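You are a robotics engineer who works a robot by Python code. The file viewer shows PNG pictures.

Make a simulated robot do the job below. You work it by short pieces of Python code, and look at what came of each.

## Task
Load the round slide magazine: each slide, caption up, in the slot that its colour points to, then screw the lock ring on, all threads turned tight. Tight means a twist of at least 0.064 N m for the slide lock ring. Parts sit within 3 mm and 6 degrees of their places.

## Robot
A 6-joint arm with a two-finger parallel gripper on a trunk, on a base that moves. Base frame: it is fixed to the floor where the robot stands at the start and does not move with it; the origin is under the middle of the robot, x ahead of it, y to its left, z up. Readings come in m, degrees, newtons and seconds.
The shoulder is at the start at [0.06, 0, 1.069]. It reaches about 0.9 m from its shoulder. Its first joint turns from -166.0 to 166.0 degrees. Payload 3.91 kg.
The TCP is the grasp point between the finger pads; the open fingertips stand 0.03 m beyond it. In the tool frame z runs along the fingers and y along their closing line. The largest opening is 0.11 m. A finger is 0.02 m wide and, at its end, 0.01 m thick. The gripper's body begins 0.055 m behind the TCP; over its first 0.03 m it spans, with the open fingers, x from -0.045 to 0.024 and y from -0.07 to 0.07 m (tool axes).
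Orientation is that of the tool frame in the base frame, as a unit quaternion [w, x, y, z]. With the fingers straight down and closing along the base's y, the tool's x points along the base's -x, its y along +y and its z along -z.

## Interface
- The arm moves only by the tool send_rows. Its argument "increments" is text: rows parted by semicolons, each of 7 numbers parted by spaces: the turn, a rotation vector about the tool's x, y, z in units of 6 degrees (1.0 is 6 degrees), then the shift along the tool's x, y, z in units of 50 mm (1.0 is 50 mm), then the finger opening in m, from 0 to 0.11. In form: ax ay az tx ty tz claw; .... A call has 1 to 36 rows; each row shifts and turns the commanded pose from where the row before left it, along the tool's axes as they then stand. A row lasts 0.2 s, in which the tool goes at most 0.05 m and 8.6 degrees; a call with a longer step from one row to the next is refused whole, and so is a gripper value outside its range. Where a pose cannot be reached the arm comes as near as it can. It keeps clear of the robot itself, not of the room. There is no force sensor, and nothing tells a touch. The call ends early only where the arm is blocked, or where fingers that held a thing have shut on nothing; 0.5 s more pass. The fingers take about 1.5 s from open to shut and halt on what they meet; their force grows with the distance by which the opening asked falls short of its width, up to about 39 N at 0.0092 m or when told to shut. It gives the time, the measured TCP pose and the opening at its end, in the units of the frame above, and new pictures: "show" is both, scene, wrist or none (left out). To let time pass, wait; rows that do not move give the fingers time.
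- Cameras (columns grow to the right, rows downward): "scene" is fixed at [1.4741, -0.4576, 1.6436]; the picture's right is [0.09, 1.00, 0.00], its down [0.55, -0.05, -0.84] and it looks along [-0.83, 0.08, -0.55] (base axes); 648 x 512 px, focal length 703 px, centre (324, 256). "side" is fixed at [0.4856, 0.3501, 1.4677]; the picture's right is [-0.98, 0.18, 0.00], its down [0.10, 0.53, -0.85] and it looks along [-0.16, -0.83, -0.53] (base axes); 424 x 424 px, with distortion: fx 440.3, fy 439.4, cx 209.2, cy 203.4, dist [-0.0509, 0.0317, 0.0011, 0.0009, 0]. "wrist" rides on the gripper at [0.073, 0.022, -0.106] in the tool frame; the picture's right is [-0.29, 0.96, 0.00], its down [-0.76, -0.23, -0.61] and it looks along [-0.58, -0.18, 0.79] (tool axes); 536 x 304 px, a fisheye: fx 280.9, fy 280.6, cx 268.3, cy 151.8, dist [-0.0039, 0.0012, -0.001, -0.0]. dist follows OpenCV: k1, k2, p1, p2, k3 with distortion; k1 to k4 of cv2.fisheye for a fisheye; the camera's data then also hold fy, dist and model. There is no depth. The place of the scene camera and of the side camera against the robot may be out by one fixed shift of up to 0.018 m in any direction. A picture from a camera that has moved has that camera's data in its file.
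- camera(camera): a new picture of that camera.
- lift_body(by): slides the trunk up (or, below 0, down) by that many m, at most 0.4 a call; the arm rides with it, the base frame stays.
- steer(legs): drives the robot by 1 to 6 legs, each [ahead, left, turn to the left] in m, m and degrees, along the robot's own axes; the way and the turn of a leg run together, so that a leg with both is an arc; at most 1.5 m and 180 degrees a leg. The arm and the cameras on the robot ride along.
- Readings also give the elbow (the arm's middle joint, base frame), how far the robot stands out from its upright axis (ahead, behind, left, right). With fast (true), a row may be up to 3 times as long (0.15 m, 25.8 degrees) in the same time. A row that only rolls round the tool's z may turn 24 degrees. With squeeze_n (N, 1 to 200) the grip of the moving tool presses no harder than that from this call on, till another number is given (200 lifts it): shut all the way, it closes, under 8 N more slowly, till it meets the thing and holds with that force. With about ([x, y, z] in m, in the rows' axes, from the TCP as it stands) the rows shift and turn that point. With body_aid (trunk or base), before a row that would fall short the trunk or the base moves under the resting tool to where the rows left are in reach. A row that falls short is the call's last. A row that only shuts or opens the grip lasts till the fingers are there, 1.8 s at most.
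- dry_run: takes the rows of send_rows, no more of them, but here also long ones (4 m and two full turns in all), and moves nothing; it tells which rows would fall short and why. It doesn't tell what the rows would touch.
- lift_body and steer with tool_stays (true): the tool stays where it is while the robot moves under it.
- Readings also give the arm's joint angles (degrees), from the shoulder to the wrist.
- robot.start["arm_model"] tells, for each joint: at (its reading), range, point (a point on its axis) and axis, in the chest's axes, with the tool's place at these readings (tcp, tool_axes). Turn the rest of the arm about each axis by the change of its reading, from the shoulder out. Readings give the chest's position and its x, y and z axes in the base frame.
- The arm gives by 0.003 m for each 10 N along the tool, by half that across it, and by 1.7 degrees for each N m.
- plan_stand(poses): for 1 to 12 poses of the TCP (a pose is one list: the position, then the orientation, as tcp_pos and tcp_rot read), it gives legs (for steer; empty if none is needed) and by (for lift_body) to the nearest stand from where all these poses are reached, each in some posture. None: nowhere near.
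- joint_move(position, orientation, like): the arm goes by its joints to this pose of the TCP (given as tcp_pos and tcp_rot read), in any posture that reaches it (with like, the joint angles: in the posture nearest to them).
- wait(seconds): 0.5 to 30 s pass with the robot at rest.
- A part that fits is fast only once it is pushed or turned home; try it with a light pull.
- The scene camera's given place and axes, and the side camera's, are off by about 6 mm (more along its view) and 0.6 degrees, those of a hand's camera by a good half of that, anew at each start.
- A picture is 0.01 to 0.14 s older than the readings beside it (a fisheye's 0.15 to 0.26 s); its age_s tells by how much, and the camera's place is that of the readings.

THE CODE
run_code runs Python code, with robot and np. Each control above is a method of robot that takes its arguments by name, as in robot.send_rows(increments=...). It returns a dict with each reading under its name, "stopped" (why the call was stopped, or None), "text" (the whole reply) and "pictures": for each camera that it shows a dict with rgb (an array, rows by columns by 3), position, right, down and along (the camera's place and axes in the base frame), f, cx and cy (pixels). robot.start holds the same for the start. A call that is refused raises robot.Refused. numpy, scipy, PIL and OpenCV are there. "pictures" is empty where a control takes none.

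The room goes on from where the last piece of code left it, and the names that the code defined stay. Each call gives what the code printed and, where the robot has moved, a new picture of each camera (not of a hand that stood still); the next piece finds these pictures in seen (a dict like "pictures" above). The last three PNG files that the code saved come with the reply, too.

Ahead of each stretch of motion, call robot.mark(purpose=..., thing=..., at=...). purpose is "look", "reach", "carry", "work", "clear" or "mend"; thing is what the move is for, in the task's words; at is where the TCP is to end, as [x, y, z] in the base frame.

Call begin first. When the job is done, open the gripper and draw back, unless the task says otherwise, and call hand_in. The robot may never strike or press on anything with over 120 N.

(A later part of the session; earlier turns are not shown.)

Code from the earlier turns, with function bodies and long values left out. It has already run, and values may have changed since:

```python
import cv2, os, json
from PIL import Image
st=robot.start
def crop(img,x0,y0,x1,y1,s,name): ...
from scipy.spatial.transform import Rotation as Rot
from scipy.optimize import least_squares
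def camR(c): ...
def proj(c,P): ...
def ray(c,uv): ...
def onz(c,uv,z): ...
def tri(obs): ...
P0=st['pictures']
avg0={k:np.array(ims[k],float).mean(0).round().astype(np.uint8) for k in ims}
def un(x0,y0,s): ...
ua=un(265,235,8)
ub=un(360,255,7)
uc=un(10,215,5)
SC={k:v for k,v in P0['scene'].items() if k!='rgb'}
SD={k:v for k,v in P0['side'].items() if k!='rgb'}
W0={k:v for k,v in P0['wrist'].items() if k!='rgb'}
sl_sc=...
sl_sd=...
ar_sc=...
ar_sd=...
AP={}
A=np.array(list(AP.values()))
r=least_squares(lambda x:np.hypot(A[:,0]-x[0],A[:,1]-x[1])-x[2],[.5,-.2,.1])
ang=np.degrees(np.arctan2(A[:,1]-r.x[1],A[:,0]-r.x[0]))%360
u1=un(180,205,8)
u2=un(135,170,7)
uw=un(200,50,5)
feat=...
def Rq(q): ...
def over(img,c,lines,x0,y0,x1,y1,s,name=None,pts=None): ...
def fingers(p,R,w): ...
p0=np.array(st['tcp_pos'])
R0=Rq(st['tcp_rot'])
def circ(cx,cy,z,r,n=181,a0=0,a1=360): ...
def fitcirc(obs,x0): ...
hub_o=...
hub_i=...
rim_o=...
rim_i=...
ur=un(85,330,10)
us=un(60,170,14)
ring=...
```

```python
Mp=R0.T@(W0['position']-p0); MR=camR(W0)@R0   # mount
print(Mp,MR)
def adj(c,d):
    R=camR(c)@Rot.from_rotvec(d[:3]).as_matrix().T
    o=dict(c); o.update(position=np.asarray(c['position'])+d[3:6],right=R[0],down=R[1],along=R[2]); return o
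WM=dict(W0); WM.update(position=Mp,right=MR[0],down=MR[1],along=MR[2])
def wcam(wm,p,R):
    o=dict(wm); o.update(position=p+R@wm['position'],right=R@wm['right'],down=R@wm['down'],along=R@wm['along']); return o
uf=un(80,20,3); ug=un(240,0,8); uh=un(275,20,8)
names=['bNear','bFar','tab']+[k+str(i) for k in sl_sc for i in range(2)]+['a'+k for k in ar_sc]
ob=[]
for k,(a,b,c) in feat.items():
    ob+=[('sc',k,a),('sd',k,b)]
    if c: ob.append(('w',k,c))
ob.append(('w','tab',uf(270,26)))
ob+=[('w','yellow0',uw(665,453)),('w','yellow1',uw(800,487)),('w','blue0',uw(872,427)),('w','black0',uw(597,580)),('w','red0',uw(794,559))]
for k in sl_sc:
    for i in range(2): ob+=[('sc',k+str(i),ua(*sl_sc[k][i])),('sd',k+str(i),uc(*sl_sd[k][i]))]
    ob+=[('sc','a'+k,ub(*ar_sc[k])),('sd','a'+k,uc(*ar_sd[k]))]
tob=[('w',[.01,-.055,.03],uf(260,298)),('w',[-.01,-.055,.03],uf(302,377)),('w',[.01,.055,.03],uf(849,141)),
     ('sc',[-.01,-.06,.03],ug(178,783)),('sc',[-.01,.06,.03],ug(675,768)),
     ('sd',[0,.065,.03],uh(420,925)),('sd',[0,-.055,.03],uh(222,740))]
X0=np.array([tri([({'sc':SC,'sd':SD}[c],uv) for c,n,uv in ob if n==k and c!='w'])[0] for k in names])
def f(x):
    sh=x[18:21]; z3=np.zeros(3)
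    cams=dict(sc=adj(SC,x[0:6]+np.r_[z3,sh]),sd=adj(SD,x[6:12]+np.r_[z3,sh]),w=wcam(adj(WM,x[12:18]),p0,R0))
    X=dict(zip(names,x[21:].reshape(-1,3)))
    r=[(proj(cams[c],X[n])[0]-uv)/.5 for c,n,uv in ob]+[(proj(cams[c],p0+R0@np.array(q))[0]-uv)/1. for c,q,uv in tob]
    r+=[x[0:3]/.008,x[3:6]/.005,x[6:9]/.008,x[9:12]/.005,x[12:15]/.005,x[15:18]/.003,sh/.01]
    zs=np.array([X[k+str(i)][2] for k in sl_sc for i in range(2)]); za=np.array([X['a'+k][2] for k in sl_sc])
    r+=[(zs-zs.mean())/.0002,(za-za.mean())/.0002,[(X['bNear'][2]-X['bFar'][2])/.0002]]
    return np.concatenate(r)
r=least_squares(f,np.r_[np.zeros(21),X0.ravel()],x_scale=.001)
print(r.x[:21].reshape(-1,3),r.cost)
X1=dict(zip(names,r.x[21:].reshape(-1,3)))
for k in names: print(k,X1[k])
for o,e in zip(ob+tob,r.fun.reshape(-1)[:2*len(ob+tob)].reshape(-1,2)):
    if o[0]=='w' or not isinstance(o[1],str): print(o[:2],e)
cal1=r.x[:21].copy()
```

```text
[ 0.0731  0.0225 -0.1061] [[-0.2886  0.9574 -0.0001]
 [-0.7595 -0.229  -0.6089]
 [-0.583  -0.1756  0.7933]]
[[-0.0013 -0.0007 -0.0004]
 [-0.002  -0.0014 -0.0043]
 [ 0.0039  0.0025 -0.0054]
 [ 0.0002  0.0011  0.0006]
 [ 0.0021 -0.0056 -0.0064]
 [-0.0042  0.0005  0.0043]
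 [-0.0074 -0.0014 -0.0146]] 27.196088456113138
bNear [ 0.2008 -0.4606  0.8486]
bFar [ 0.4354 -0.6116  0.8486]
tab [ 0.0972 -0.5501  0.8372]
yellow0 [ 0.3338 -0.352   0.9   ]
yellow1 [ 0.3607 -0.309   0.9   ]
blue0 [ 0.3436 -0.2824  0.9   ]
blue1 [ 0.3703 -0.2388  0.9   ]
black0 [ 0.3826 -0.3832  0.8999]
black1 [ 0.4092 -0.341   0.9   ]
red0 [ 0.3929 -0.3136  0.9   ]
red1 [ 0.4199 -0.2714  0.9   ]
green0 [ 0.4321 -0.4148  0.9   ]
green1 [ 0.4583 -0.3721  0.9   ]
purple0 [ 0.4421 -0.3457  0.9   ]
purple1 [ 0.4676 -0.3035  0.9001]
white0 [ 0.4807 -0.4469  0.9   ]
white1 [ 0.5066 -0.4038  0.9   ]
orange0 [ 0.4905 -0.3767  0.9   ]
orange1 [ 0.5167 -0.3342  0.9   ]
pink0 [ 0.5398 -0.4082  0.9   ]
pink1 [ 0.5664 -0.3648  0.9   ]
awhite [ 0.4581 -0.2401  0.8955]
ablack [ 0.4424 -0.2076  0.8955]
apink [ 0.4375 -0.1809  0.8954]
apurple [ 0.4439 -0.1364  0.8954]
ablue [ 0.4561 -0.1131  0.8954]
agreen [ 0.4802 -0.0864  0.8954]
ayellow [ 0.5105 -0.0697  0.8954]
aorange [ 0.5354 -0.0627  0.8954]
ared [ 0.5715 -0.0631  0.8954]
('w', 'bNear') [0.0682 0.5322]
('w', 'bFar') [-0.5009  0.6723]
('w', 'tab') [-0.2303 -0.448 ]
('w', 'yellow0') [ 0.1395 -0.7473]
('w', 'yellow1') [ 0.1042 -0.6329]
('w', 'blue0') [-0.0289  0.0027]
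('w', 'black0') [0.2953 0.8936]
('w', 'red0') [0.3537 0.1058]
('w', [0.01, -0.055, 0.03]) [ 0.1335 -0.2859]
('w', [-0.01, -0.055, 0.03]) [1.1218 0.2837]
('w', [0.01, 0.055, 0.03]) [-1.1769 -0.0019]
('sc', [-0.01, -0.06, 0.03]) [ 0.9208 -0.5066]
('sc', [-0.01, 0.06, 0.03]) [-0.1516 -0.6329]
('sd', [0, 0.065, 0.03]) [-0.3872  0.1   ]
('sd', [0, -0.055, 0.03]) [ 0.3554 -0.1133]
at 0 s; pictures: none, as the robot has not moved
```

```python
def Rdown(a):  # tool x at azimuth a (deg), fingers down
    a=np.radians(a); x=np.array([np.cos(a),np.sin(a),0]); z=np.array([0,0,-1.]); return np.stack([x,np.cross(z,x),z],1)
def azim(R): return np.degrees(np.arctan2(R[1,0],R[0,0]))%360
cmd={'p':p0.copy(),'R':R0.copy(),'w':.11}
LOG=[]
def rows_of(poses):
    p,R=cmd['p'].copy(),cmd['R'].copy(); out=[]
    for q,S,w in poses:
        t=R.T@(q-p)/.05; a=np.degrees(Rot.from_matrix(R.T@S).as_rotvec())/6
        out.append(' '.join('%.5f'%v for v in [*a,*t,w])); p,R=q,S
    return '; '.join(out)
def run(poses,**kw):
    r=robot.send_rows(increments=rows_of(poses),**kw)
    cmd.update(p=np.array(poses[-1][0]),R=np.array(poses[-1][1]),w=poses[-1][2])
    Rm=Rq(r['tcp_rot'])
    print('t',r['clock'],'stopped',r['stopped'],'pos',r['tcp_pos'],'err mm',(np.array(r['tcp_pos'])-cmd['p'])*1e3,'rot err',np.degrees(Rot.from_matrix(Rm@cmd['R'].T).as_rotvec()).round(2),'w',r['width'],r['joint angles'],r['chest position'])
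    global last; last=r
    return r
def path(pts,R1=None,w=None,vmax=.045,amax=.014,rmax=8.,blend=.03,rspan=(0,1),wspan=(0,1),vend=None,nmin=1):
    P=[cmd['p'].copy()]+[np.array(q,float) for q in pts]; R1=cmd['R'] if R1 is None else R1; w=cmd['w'] if w is None else w
    D=[P[0]]
    bl=blend if hasattr(blend,'__len__') else [blend]*len(P)
    for i in range(1,len(P)-1):
        a,b=P[i]-P[i-1],P[i+1]-P[i]; la,lb=np.linalg.norm(a),np.linalg.norm(b)
        B=bl[i-1] if hasattr(bl[i-1],'__len__') else (bl[i-1],bl[i-1])
        s=P[i]-a/la*min(B[0],la*(1 if i==1 else .5)); e=P[i]+b/lb*min(B[1],lb*(1 if i==len(P)-2 else .5))
        for t in np.linspace(0,1,20): D.append((1-t)**2*s+2*t*(1-t)*P[i]+t*t*e)
    D.append(P[-1]); D=np.array(D); S=np.r_[0,np.cumsum(np.linalg.norm(np.diff(D,axis=0),axis=1))]; L=max(S[-1],1e-9)
    rv=Rot.from_matrix(cmd['R'].T@R1).as_rotvec(); ang=np.degrees(np.linalg.norm(rv))
    def trap(u,k=.25):
        u=np.clip(u,0,1); v=1/(1-k)
        return np.where(u<k,v*u*u/(2*k),np.where(u>1-k,1-v*(1-u)**2/(2*k),v*(u-k/2)))
    for n in range(nmin,80):
        u=np.arange(n+1)/n; s=trap(u,.35)*L; fr=trap((u-rspan[0])/(rspan[1]-rspan[0]),.2)
        ds=np.diff(s)
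        if ds.max()<=vmax and np.abs(np.diff(np.r_[0,ds,0])).max()<=amax and np.diff(fr).max()*ang<=rmax: break
    fw=np.clip((u-wspan[0])/(wspan[1]-wspan[0]),0,1)
    return [(np.array([np.interp(s[i],S,D[:,k]) for k in range(3)]),cmd['R']@Rot.from_rotvec(rv*fr[i]).as_matrix(),w if wspan==(0,1) else cmd['w']+(w-cmd['w'])*fw[i]) for i in range(1,n+1)]
def snap(tag,n=4):
    d={'tag':tag,'p':np.array(last['tcp_pos']),'R':Rq(last['tcp_rot']),'cp':cmd['p'].copy(),'cR':cmd['R'].copy(),'w':last['width'],'q':last['joint angles']}
    L=[robot.camera(camera='wrist')['pictures']['wrist'] for i in range(n)]
    d['wrist']=np.mean([l['rgb'] for l in L],0).round().astype(np.uint8); d['wc']={k:v for k,v in L[-1].items() if k!='rgb'}
    for k in ('scene','side'): d[k]=robot.camera(camera=k)['pictures'][k]['rgb']
    LOG.append(d); return d
LOG.append(dict(tag='start',p=p0,R=R0,cp=p0,cR=R0,w=.1102,wc=W0,**avg0))
c=(X1['white0']+X1['white1'])/2
goal=np.array([c[0],c[1],0.965])
ps=path([goal+[0,0,.06],goal],Rdown(238.3),.024,blend=[(.15,.06)],rspan=(0,.85))
print(len(ps)); print(robot.dry_run(increments=rows_of(ps))['text'])
```

```text
15
every row is in reach
at 0 s; pictures: scene, wrist, side
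```

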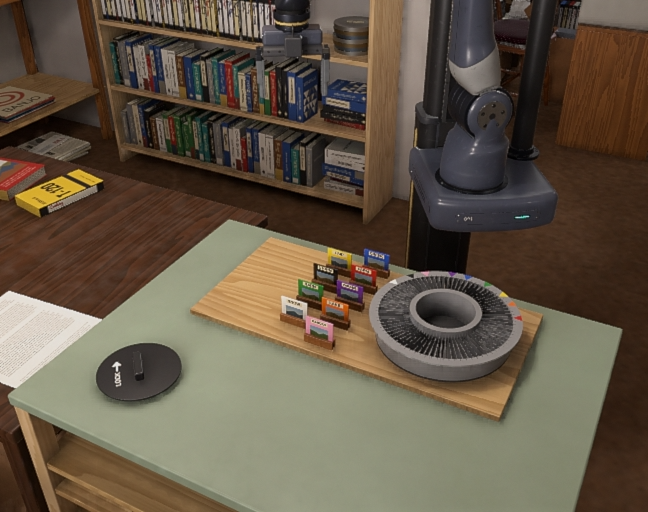

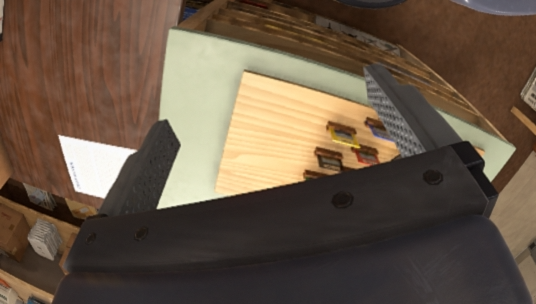

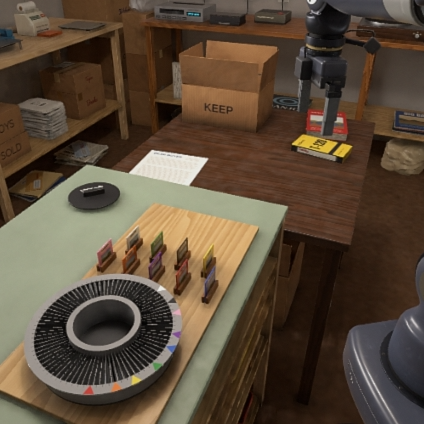

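```python
robot.mark(purpose='reach',thing='white slide',at=[float(c[0]),float(c[1]),0.922])
ps=path([goal+[0,0,.06],goal],Rdown(238.3),.03,blend=[(.15,.06)],rspan=(0,.85))
run(ps); d=snap('hover_white')
crop(d['wrist'],130,20,400,220,5,'a.png')
def cams_of(x):
    z3=np.zeros(3); return adj(SC,x[0:6]+np.r_[z3,x[18:21]]),adj(SD,x[6:12]+np.r_[z3,x[18:21]]),adj(WM,x[12:18])
sc,sd,wm=cams_of(cal1)
over(d['scene'],sc,fingers(d['p'],d['R'],d['w']),250,210,360,340,8,'b.png')
over(d['side'],sd,fingers(d['p'],d['R'],d['w']),85,160,185,275,9,'c.png');
print(d['wc'])
```

```text
t 4.2 stopped None pos [0.4939, -0.4241, 0.9685] err mm [0.2737 1.2475 3.5   ] rot err [-0.1  -0.06  0.11] w 0.0307 [44.2, 57.1, 0.0, 48.3, -0.1, 74.3, -102.6] [0.002, -0.001, 1.0683]
{'position': array([ 0.438 , -0.474 ,  1.0731]), 'right': array([-0.6636,  0.7481, -0.0034]), 'down': array([0.5928, 0.5287, 0.6075]), 'along': array([ 0.4562,  0.4011, -0.7943]), 'f': 280.9, 'cx': 268.3, 'cy': 151.8, 'fy': 280.6, 'dist': array([-0.0039,  0.0012, -0.001 , -0.    ]), 'model': 'fisheye', 'age_s': 0.226}
at 4 s; pictures: scene, wrist, side, a.png, b.png, c.png
```

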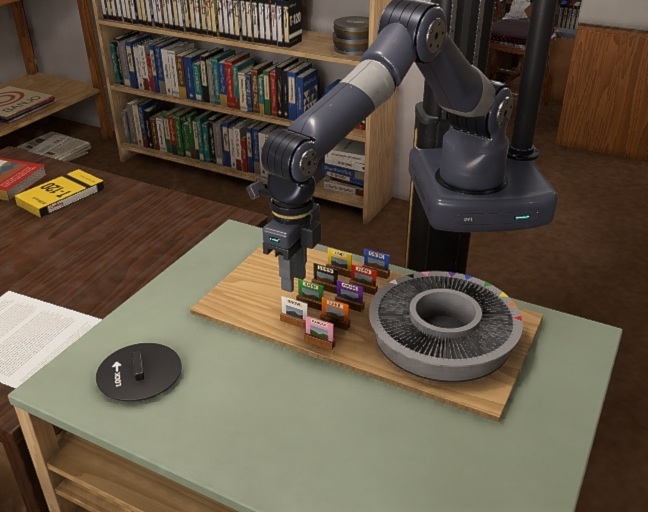

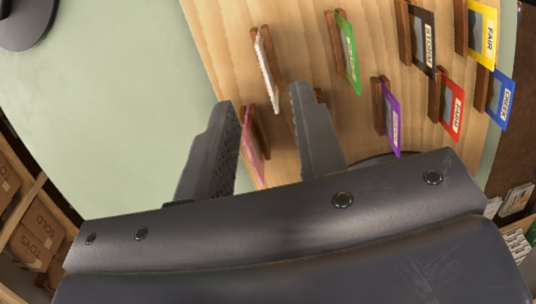

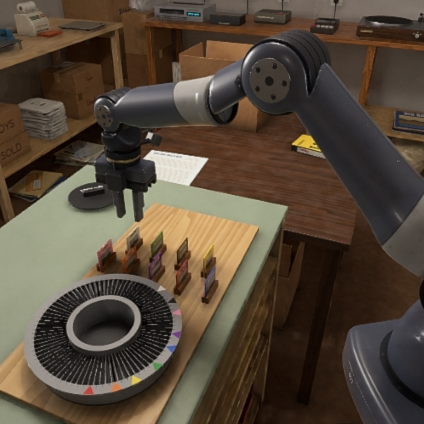

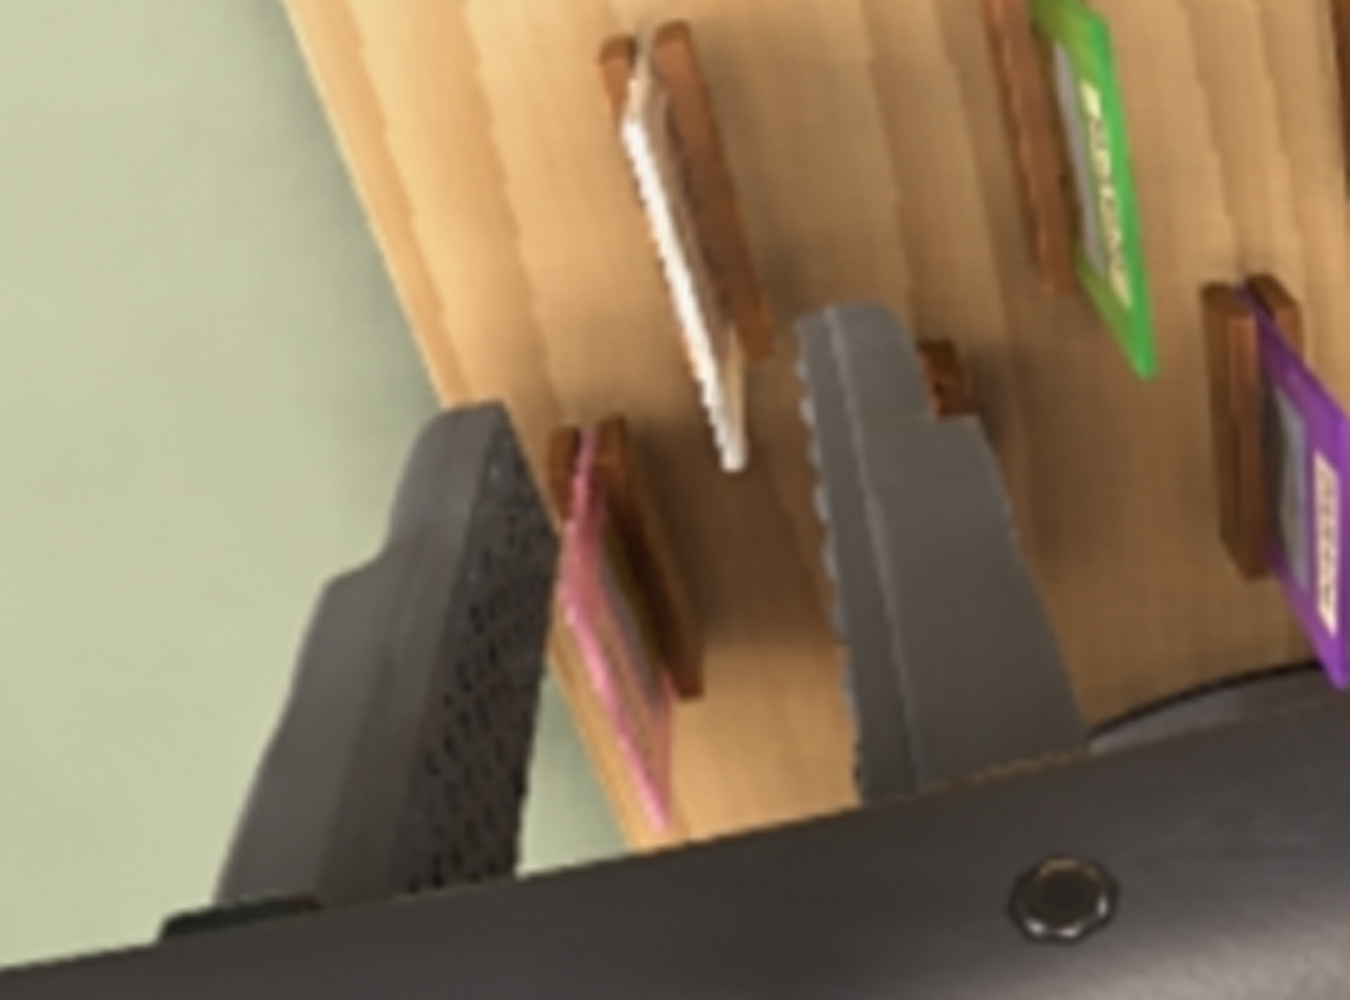

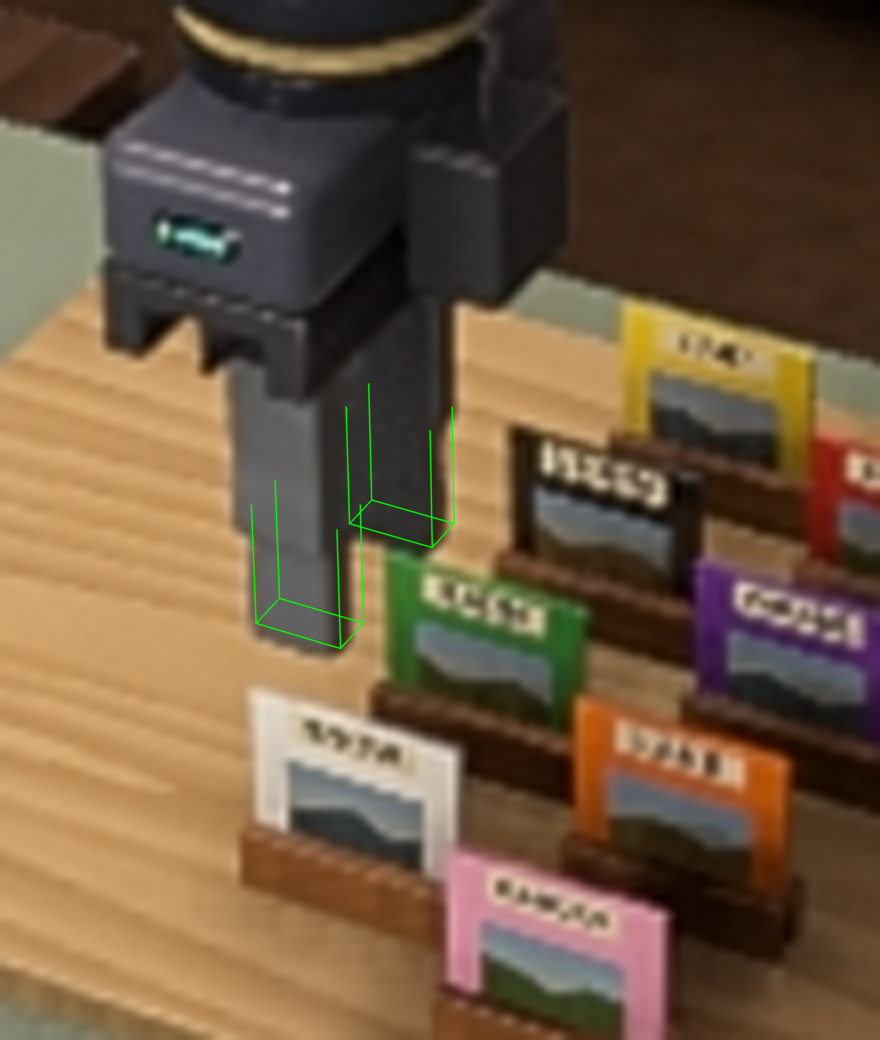

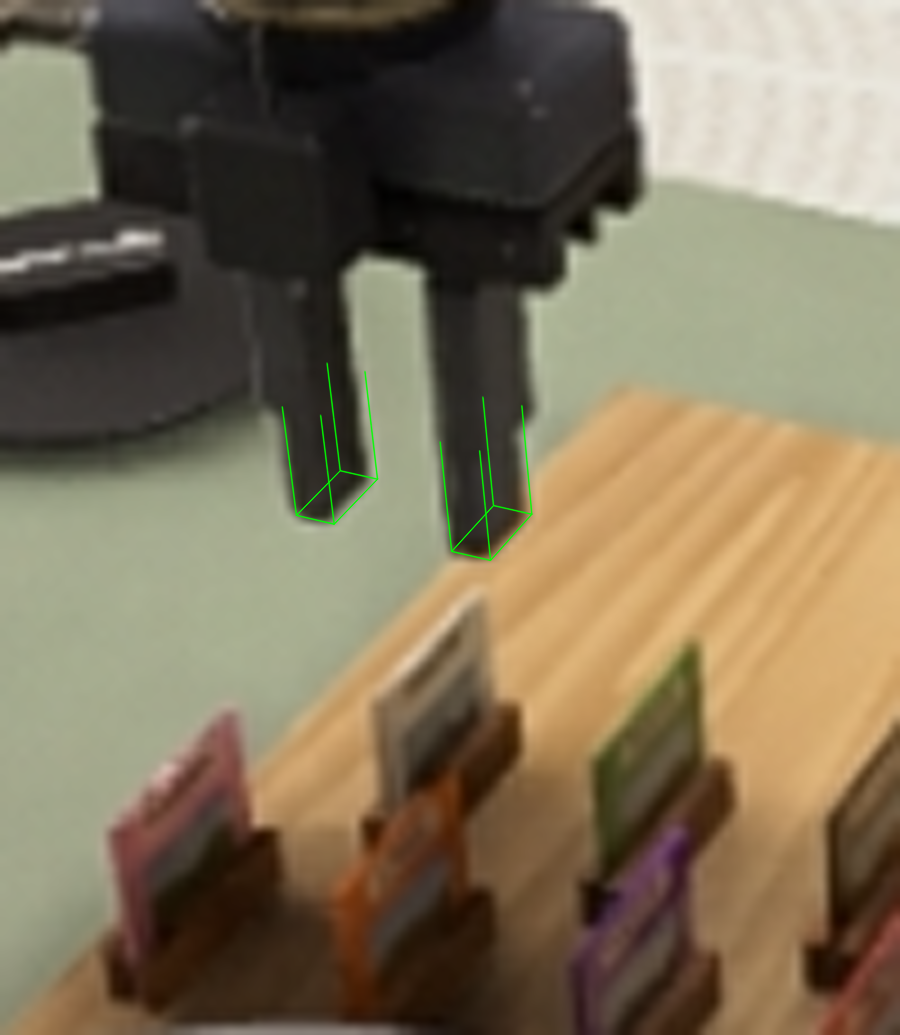

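```python
def tcp_of(wc):
    R=camR(wc).T@MR; return wc['position']-R@Mp,R
for wc in [d['wc'],seen['wrist'],robot.camera(camera='wrist')['pictures']['wrist']]:
    p,R=tcp_of(wc); print(p,(p-cmd['p'])*1e3,np.degrees(Rot.from_matrix(R@cmd['R'].T).as_rotvec()))
print(last['text'])
print({k:v for k,v in robot.camera(camera='side').items() if k!='pictures'})
AM=st['arm_model']
def fk(r):
    q=np.radians(np.array(r['joint angles'])-AM['at']); p=np.array(AM['tcp']); R=np.array(AM['tool_axes']).T
    for i in range(6,-1,-1):
        a=np.array(AM['axis'][i]); 
        if not a.any(): continue
        Q=Rot.from_rotvec(a/np.linalg.norm(a)*q[i]).as_matrix(); o=np.array(AM['point'][i]); p=o+Q@(p-o); R=Q@R
    C=np.array(r['chest axes']).T
    return np.array(r['chest position'])+C@p,C@R
print(fk(last)[0],fk(st)[0])
crop(d['wrist'],310,0,536,170,6,'a.png')
crop(d['wrist'],200,10,340,200,6,'b.png')
```

```text
[ 0.4956 -0.4239  0.9669] [1.9805 1.4293 1.8699] [-0.218  -0.0608  0.0517]
[ 0.4956 -0.4239  0.9669] [1.9805 1.4293 1.8699] [-0.218  -0.0608  0.0517]
[ 0.4956 -0.4239  0.9669] [1.9805 1.4293 1.8699] [-0.218  -0.0608  0.0517]
clock: 4.2
tcp_pos: [0.4939, -0.4241, 0.9685]
tcp_rot: [0.0, -0.488, 0.873, -0.001]
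width: 0.0307
joint angles: [44.2, 57.1, 0.0, 48.3, -0.1, 74.3, -102.6]
elbow: [0.2672, -0.2025, 1.2911]
joints allow a turn about the tool's z of: [270.0, -70.0]
trunk travel left (down, up): [-0.509, 0.081]
robot x, y, heading: [-0.0007, 0.0033, 0.2]
stands out: [0.555, 0.296, 0.296, 0.497]
chest position: [0.002, -0.001, 1.0683]
chest axes: [[1.0, 0.0, -0.0008], [0.0, 1.0, 0.0006], [0.0008, -0.0006, 1.0]]
{'stopped': None, 'text': 'taken', 'taken': ''}
[ 0.4965 -0.4235  0.9677] [ 0.128  -0.4008  1.1611]
at 4 s; pictures: a.png, b.png
```

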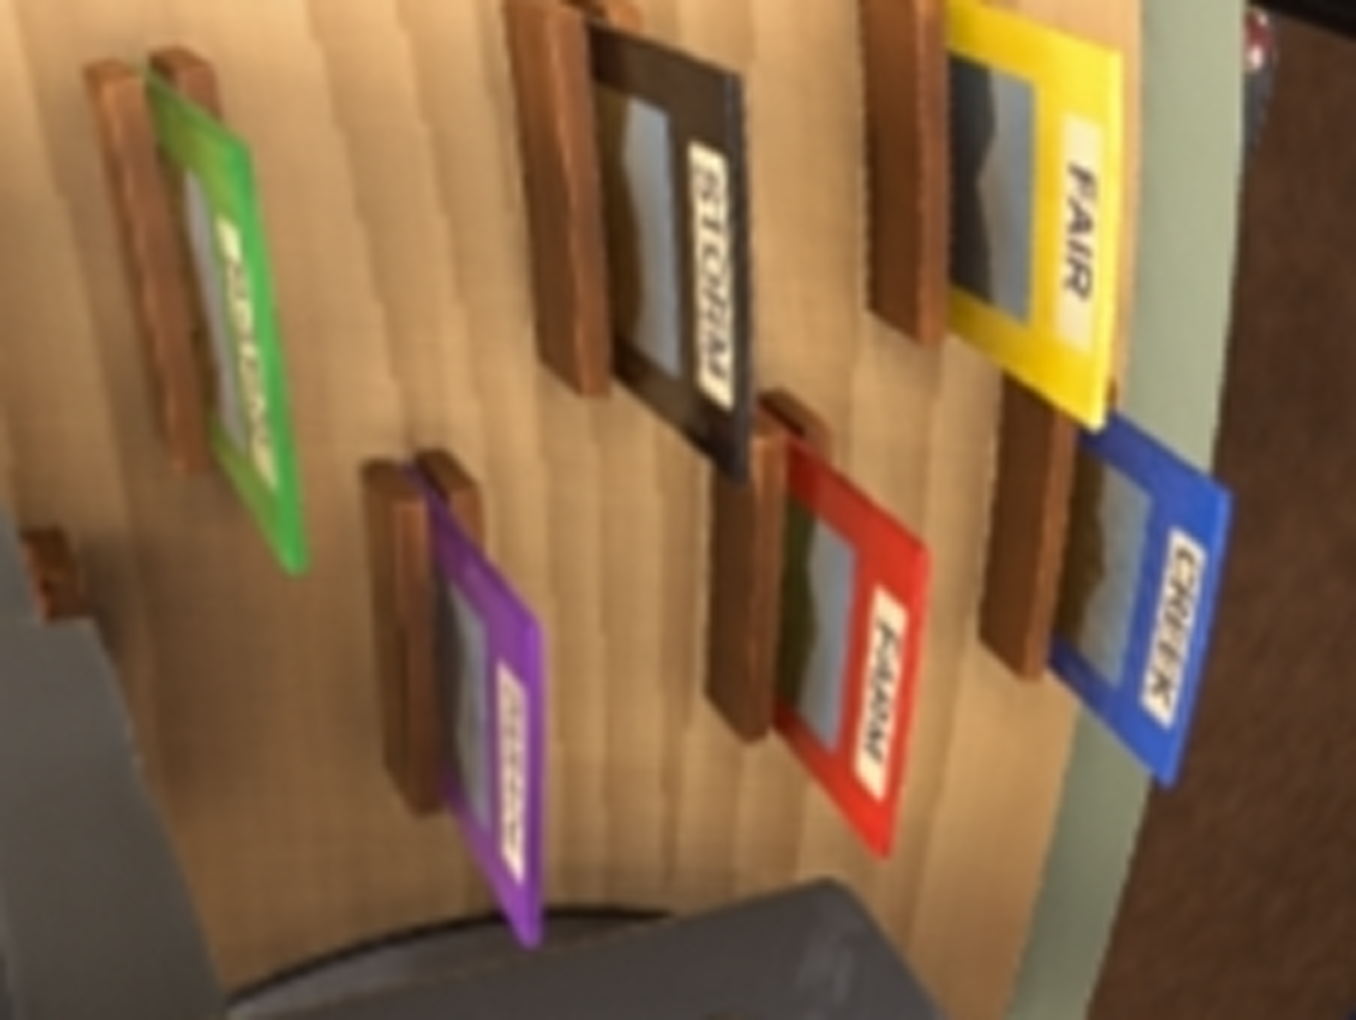

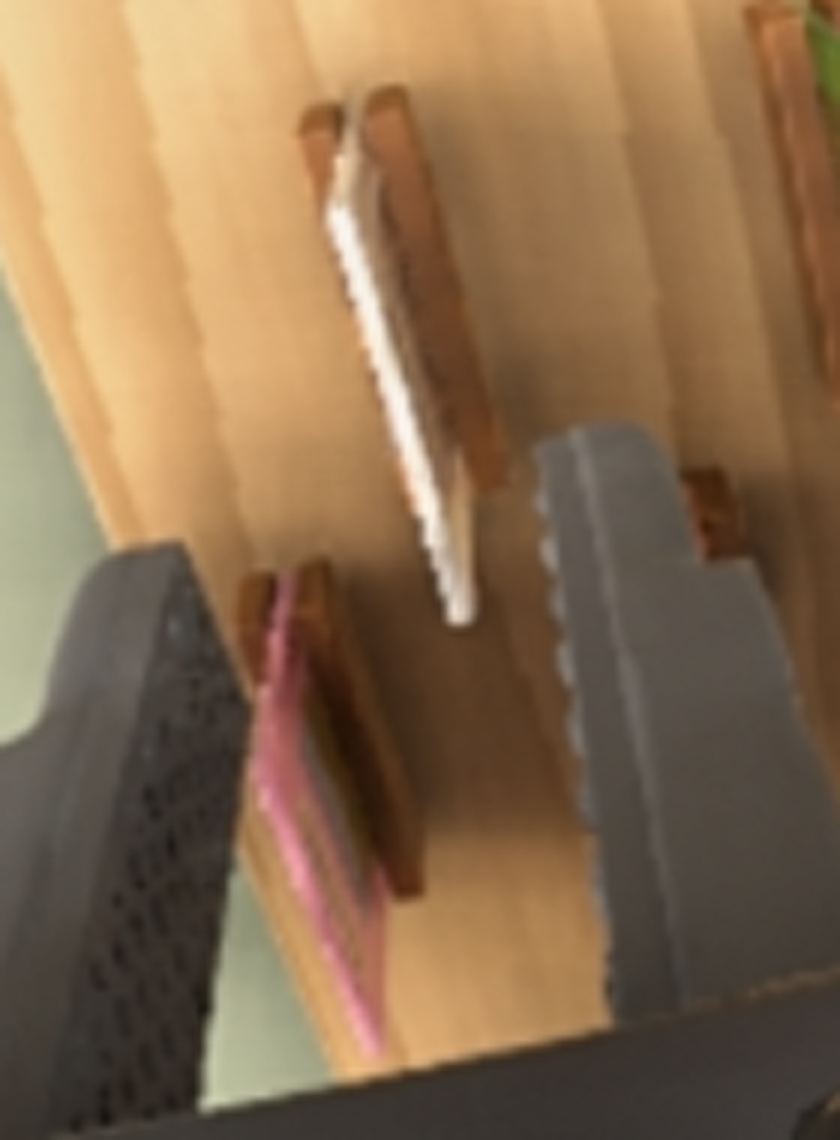

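```python
v1=un(310,0,6); v2=un(200,10,6)
ob2=[(c_,n,uv) if c_!='w' else (0,n,uv) for c_,n,uv in ob]
for n,uv in dict(green0=(238,140),green1=(294,574),purple0=(535,618),purple1=(529,947),black0=(735,72),black1=(740,483),red0=(926,545),red1=(880,857),yellow0=(1113,50),yellow1=(1097,430),blue0=(1228,488),blue1=(1166,785)).items(): ob2.append((1,n,v1(*uv)))
for n,uv in dict(white0=(338,207),white1=(461,626),pink0=(262,790),pink1=(373,1056)).items(): ob2.append((1,n,v2(*uv)))
tob2=[(c_,0,q,uv) for c_,q,uv in tob]+[('w',1,[.01,-.015,.03],v2(182,542)),('w',1,[.01,.015,.03],v2(537,442)),
 ('sc',1,[0,-.025,.03],un(250,210,8)(295,646)),('sd',1,[-.01,-.02,.03],un(85,160,9)(316,520)),('sd',1,[-.01,.02,.03],un(85,160,9)(471,556))]
OFF=np.array([.0012,.0009,.0014])
poses=[(p0+OFF,Rdown(180)),(LOG[1]['cp']+OFF,Rdown(238.4))]
def f(x):
    sc,sd,wm=cams_of(x); dp=x[21:33].reshape(2,6)
    T=[(p+e[3:],Rot.from_rotvec(e[:3]).as_matrix()@R) for (p,R),e in zip(poses,dp)]
    cams={'sc':sc,'sd':sd,0:wcam(wm,*T[0]),1:wcam(wm,*T[1])}
    X=dict(zip(names,x[33:].reshape(-1,3)))
    r=[(proj(cams[c],X[n])[0]-uv)/.4 for c,n,uv in ob2]+[(proj(cams[i if c=='w' else c],T[i][0]+T[i][1]@np.array(q))[0]-uv)/.8 for c,i,q,uv in tob2]
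    r+=[x[0:3]/.008,x[3:6]/.005,x[6:9]/.008,x[9:12]/.005,x[12:15]/.005,x[15:18]/.003,x[18:21]/.01,dp[:,:3].ravel()/.002,dp[:,3:].ravel()/.0006]
    zs=np.array([X[k+str(i)][2] for k in sl_sc for i in range(2)]); za=np.array([X['a'+k][2] for k in sl_sc])
    r+=[(zs-zs.mean())/.0001,(za-za.mean())/.0001,[(X['bNear'][2]-X['bFar'][2])/.0002]]
    return np.concatenate(r)
r=least_squares(f,np.r_[cal1,np.zeros(12),np.array([X1[k] for k in names]).ravel()],x_scale=.001)
print(r.x[:33].reshape(-1,3),r.cost)
X2=dict(zip(names,r.x[33:].reshape(-1,3)))
for k in sl_sc:
    e=X2[k+'1']-X2[k+'0']; print(k,(X2[k+'0']+X2[k+'1'])/2,np.linalg.norm(e).round(4),np.degrees(np.arctan2(e[1],e[0])).round(2),X2['a'+k])
print(X2['bNear'],X2['tab'])
for o,e in zip(ob2+tob2,r.fun.reshape(-1)[:2*len(ob2+tob2)].reshape(-1,2)):
    if o[0] in(0,1,'w') or not isinstance(o[1],str): print(o[:-1],e)
cal2=r.x[:33].copy()
```

```text
[[-0.0023  0.0013  0.0013]
 [-0.0024  0.0007 -0.0062]
 [ 0.0049  0.0045 -0.0046]
 [ 0.0007 -0.0006  0.0023]
 [ 0.0013 -0.0035 -0.0055]
 [-0.005  -0.0001  0.0052]
 [-0.007   0.0002 -0.0153]
 [-0.0007 -0.0002  0.0008]
 [-0.0002 -0.     -0.0001]
 [ 0.0003  0.0004 -0.0007]
 [ 0.0002  0.      0.0001]] 69.0524370214212
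yellow [ 0.3477 -0.3297  0.9008] 0.0509 58.15 [ 0.5106 -0.0692  0.8961]
blue [ 0.3572 -0.26    0.9008] 0.0516 57.65 [ 0.4562 -0.1125  0.8961]
black [ 0.3963 -0.3614  0.9008] 0.0501 56.88 [ 0.4426 -0.2069  0.8961]
red [ 0.4064 -0.2918  0.9008] 0.0506 56.75 [ 0.5715 -0.0625  0.8961]
green [ 0.4452 -0.3926  0.9008] 0.0506 56.74 [ 0.4803 -0.0859  0.8961]
purple [ 0.4551 -0.3235  0.9008] 0.0512 57.03 [ 0.444  -0.1358  0.8961]
white [ 0.494  -0.4238  0.9008] 0.0508 56.98 [ 0.4583 -0.2393  0.8961]
orange [ 0.5039 -0.3543  0.9008] 0.0499 58.37 [ 0.5354 -0.0621  0.8961]
pink [ 0.5536 -0.3849  0.9008] 0.0483 57.75 [ 0.4377 -0.1803  0.8961]
[ 0.2014 -0.4598  0.8496] [ 0.0982 -0.5492  0.8388]
(0, 'bNear') [0.0612 0.4152]
(0, 'bFar') [-0.7143  1.0874]
(0, 'tab') [-0.3404 -0.7704]
(0, 'yellow0') [ 0.1299 -0.7202]
(0, 'yellow1') [ 0.4663 -0.5388]
(0, 'blue0') [-0.0126 -0.31  ]
(0, 'black0') [0.227  1.0937]
(0, 'red0') [ 0.2584 -0.2213]
(1, 'green0') [-0.3895  0.4277]
(1, 'green1') [0.4153 0.0219]
(1, 'purple0') [-0.5106  0.7416]
(1, 'purple1') [ 0.191  -1.3179]
(1, 'black0') [-0.0661  0.2587]
(1, 'black1') [0.4943 0.138 ]
(1, 'red0') [-0.398   0.5796]
(1, 'red1') [0.1555 0.1237]
(1, 'yellow0') [0.2931 0.0464]
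(1, 'yellow1') [ 0.0034 -0.2639]
(1, 'blue0') [-0.5153  0.2476]
(1, 'blue1') [ 0.4948 -0.0476]
(1, 'white0') [-0.5456  0.131 ]
(1, 'white1') [ 0.3408 -0.5374]
(1, 'pink0') [-0.6264 -1.5098]
(1, 'pink1') [0.5615 1.1678]
('w', 0, [0.01, -0.055, 0.03]) [-0.0336 -0.11  ]
('w', 0, [-0.01, -0.055, 0.03]) [1.368  0.8807]
('w', 0, [0.01, 0.055, 0.03]) [ 0.2141 -0.4821]
('sc', 0, [-0.01, -0.06, 0.03]) [ 1.0858 -0.8844]
('sc', 0, [-0.01, 0.06, 0.03]) [-0.1214 -1.0956]
('sd', 0, [0, 0.065, 0.03]) [-0.2952  0.2184]
('sd', 0, [0, -0.055, 0.03]) [ 0.4565 -0.2006]
('w', 1, [0.01, -0.015, 0.03]) [ 1.6864 -1.0961]
('w', 1, [0.01, 0.015, 0.03]) [-2.6623  0.8963]
('sc', 1, [0, -0.025, 0.03]) [-0.6305  0.19  ]
('sd', 1, [-0.01, -0.02, 0.03]) [-0.239   0.7743]
('sd', 1, [-0.01, 0.02, 0.03]) [-0.5636  0.7358]
at 4 s; pictures: none, as the robot has not moved
```

```python
cmd['p']=cmd['p']+OFF; cmd['R']=Rdown(238.4); LOG[1]['cp']=cmd['p'].copy(); LOG[1]['cR']=cmd['R'].copy(); LOG[0]['cp']=p0+OFF; LOG[0]['cR']=Rdown(180)
cols=list(sl_sc)
slot=dict(white=0,black=4,pink=7,purple=12,blue=15,green=19,yellow=23,orange=26,red=30)
def model(y):
    th,zt,mx,my,mz,ph,ra=y[:7]; X={}
    u=np.array([np.cos(th),np.sin(th),0]); n=np.array([u[1],-u[0],0])
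    for i,k in enumerate(cols):
        cc=np.r_[y[7+2*i:9+2*i],zt]; X[k]=cc; X[k+'0']=cc-.025*u; X[k+'1']=cc+.025*u
        a=ph-np.radians(4.5)*slot[k]; X['a'+k]=np.array([mx+ra*np.cos(a),my+ra*np.sin(a),mz])
    X['bNear']=np.r_[y[25:27],zt-.05]; X['bFar']=np.r_[y[27:29],zt-.05]; X['tab']=y[29:32]
    return X,u,n
def f(x):
    sc,sd,wm=cams_of(x); dp=x[21:33].reshape(2,6)
    T=[(p+e[3:],Rot.from_rotvec(e[:3]).as_matrix()@R) for (p,R),e in zip(poses,dp)]
    cams={'sc':sc,'sd':sd,0:wcam(wm,*T[0]),1:wcam(wm,*T[1])}
    X,u,n=model(x[33:])
    def pt(c,k):
        if c=='sc' and k[-1] in '01': return X[k]+n*(.0012 if k[-1]=='0' else -.0012)
        return X[k]
    r=[(proj(cams[c],pt(c,k))[0]-uv)/.5 for c,k,uv in ob2]+[(proj(cams[i if c=='w' else c],T[i][0]+T[i][1]@(np.array(q)+(c=='w')*np.array([0,np.sign(q[1])*x[-1],0])))[0]-uv)/.8 for c,i,q,uv in tob2]
    r+=[x[0:3]/.008,x[3:6]/.005,x[6:9]/.008,x[9:12]/.005,x[12:15]/.005,x[15:18]/.003,x[18:21]/.01,dp[:,:3].ravel()/.002,dp[:,3:].ravel()/.0006]
    return np.concatenate(r)
y0=np.r_[1.,.9008,.55,-.174,.896,np.radians(215),.113,np.concatenate([(X2[k+'0']+X2[k+'1'])[:2]/2 for k in cols]),X2['bNear'][:2],X2['bFar'][:2],X2['tab'],0]
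r=least_squares(f,np.r_[cal2,y0],x_scale=.001,loss='soft_l1')
print(r.x[:33].reshape(-1,3),r.cost,r.x[-1]); y=r.x[33:]; print(np.degrees(y[[0,5]]),y[:7])
X3,uu,nn=model(y); cal3=r.x[:33].copy(); y3=y.copy()
for k in cols: print(k,X3[k],(X3[k]-X3['white'])@uu,(X3[k]-X3['white'])@nn)
sc,sd,wm=cams_of(cal3)
def slidebox(cc,u,t=.003,h=.05,up=np.array([0,0,1.])):
    n=np.cross(u,up); top=np.array([cc+a*.025*u+b*t/2*n for a,b in [(-1,-1),(1,-1),(1,1),(-1,1),(-1,-1)]])
    return [top,top-h*up]+[np.array([q,q-h*up/2,q-h*up]) for q in top[:4]]
wc=wcam(wm,cmd['p'],cmd['R'])
over(d['wrist'],wc,sum([slidebox(X3[k],uu) for k in cols],[])+fingers(cmd['p'],cmd['R'],.03),190,0,420,190,6,'a.png');
print(onz(wc,[v2(338,207),v2(461,626)],y[1]).mean(0))
```

```text
[[-0.0033  0.0021  0.0009]
 [-0.0033  0.0011 -0.006 ]
 [ 0.0033  0.0046 -0.0055]
 [ 0.0013 -0.0013  0.0018]
 [ 0.0035 -0.0021 -0.0042]
 [-0.0047  0.0005  0.004 ]
 [-0.0075 -0.0004 -0.0162]
 [-0.0003 -0.0008  0.001 ]
 [ 0.0001 -0.      0.0001]
 [-0.0005  0.0002 -0.0008]
 [-0.0001  0.     -0.0001]] 45.826787707121795 0.0008725709257442253
[ 56.7541 214.5307] [ 0.9905  0.9016  0.5505 -0.1752  0.8968  3.7443  0.113 ]
yellow [ 0.3473 -0.3304  0.9016] -0.0014240091916208214 -0.17353991597667123
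blue [ 0.357  -0.261   0.9016] 0.061914863756230835 -0.20346315333012407
black [ 0.3958 -0.3619  0.9016] -0.0012487302835420685 -0.11569812183041678
red [ 0.406  -0.2926  0.9016] 0.062318019949965456 -0.14517177100817305
green [ 0.4446 -0.393   0.9016] -0.0004673093315339703 -0.05783093453736414
purple [ 0.4544 -0.3242  0.9016] 0.062468278090465505 -0.08736674839232908
white [ 0.4932 -0.4243  0.9016] 0.0 0.0
orange [ 0.5033 -0.355   0.9016] 0.0635025432613431 -0.029644632003127162
pink [ 0.5528 -0.3856  0.9016] 0.06497193998526005 0.028561481472655307
[ 0.4935 -0.4241  0.9016]
at 4 s; pictures: a.png
```

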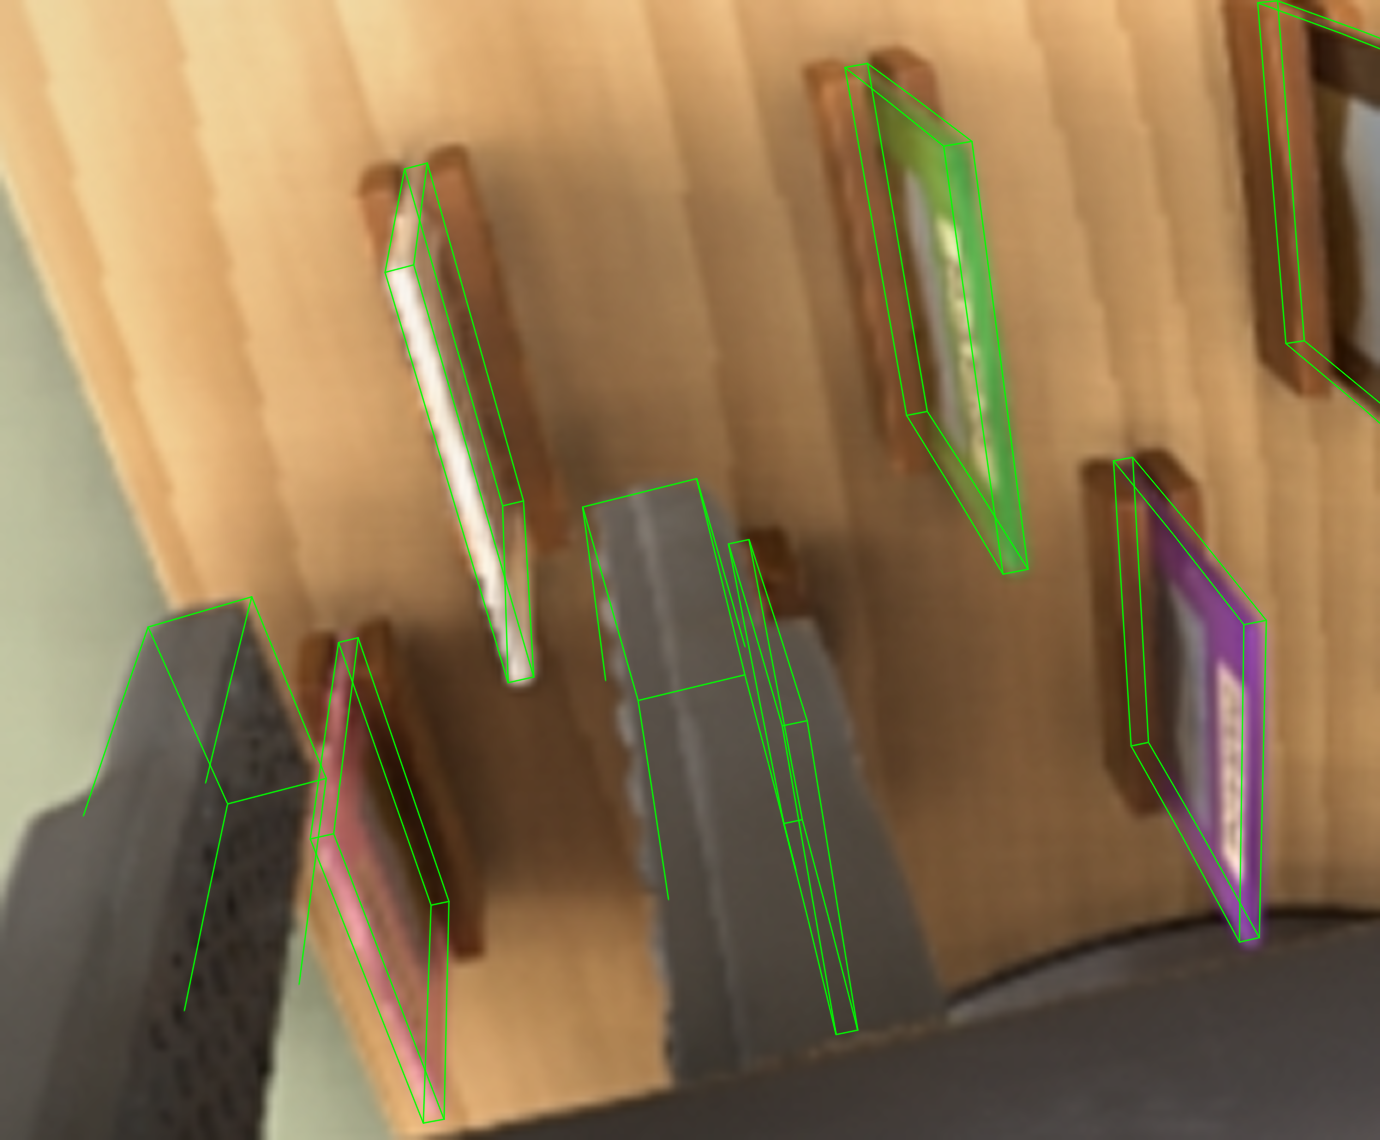

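```python
TH=57.1; ZG=0.9233
g=np.array([0.4935,-0.4241,ZG])
robot.mark(purpose='reach',thing='white slide',at=g.tolist())
run(path([g],Rdown(TH+180),.016,amax=.008)); d=snap('at_white')
wc=wcam(wm,cmd['p'],cmd['R'])
L=sum([slidebox(X3[k],uu) for k in cols],[])+fingers(cmd['p'],cmd['R'],.016)
over(d['wrist'],wc,L,190,20,420,200,6,'a.png');
over(d['scene'],sc,slidebox(X3['white'],uu)+fingers(cmd['p'],cmd['R'],.016),265,260,335,335,12,'b.png')
over(d['side'],sd,slidebox(X3['white'],uu)+fingers(cmd['p'],cmd['R'],.016),100,195,170,270,12,'c.png');
p,R=tcp_of(d['wc']); print((p-cmd['p'])*1e3,(fk(last)[0]-cmd['p'])*1e3)
```

```text
t 5.4 stopped None pos [0.4934, -0.4219, 0.9234] err mm [-0.1  2.2  0.1] rot err [0.05 0.16 0.03] w 0.0153 [44.3, 60.1, 0.0, 50.6, -0.1, 69.3, -101.4] [0.0021, -0.0011, 1.0683]
[ 0.6433  0.4971 -0.6895] [0.8386 1.16   0.2216]
at 5 s; pictures: scene, wrist, side, a.png, b.png, c.png
```

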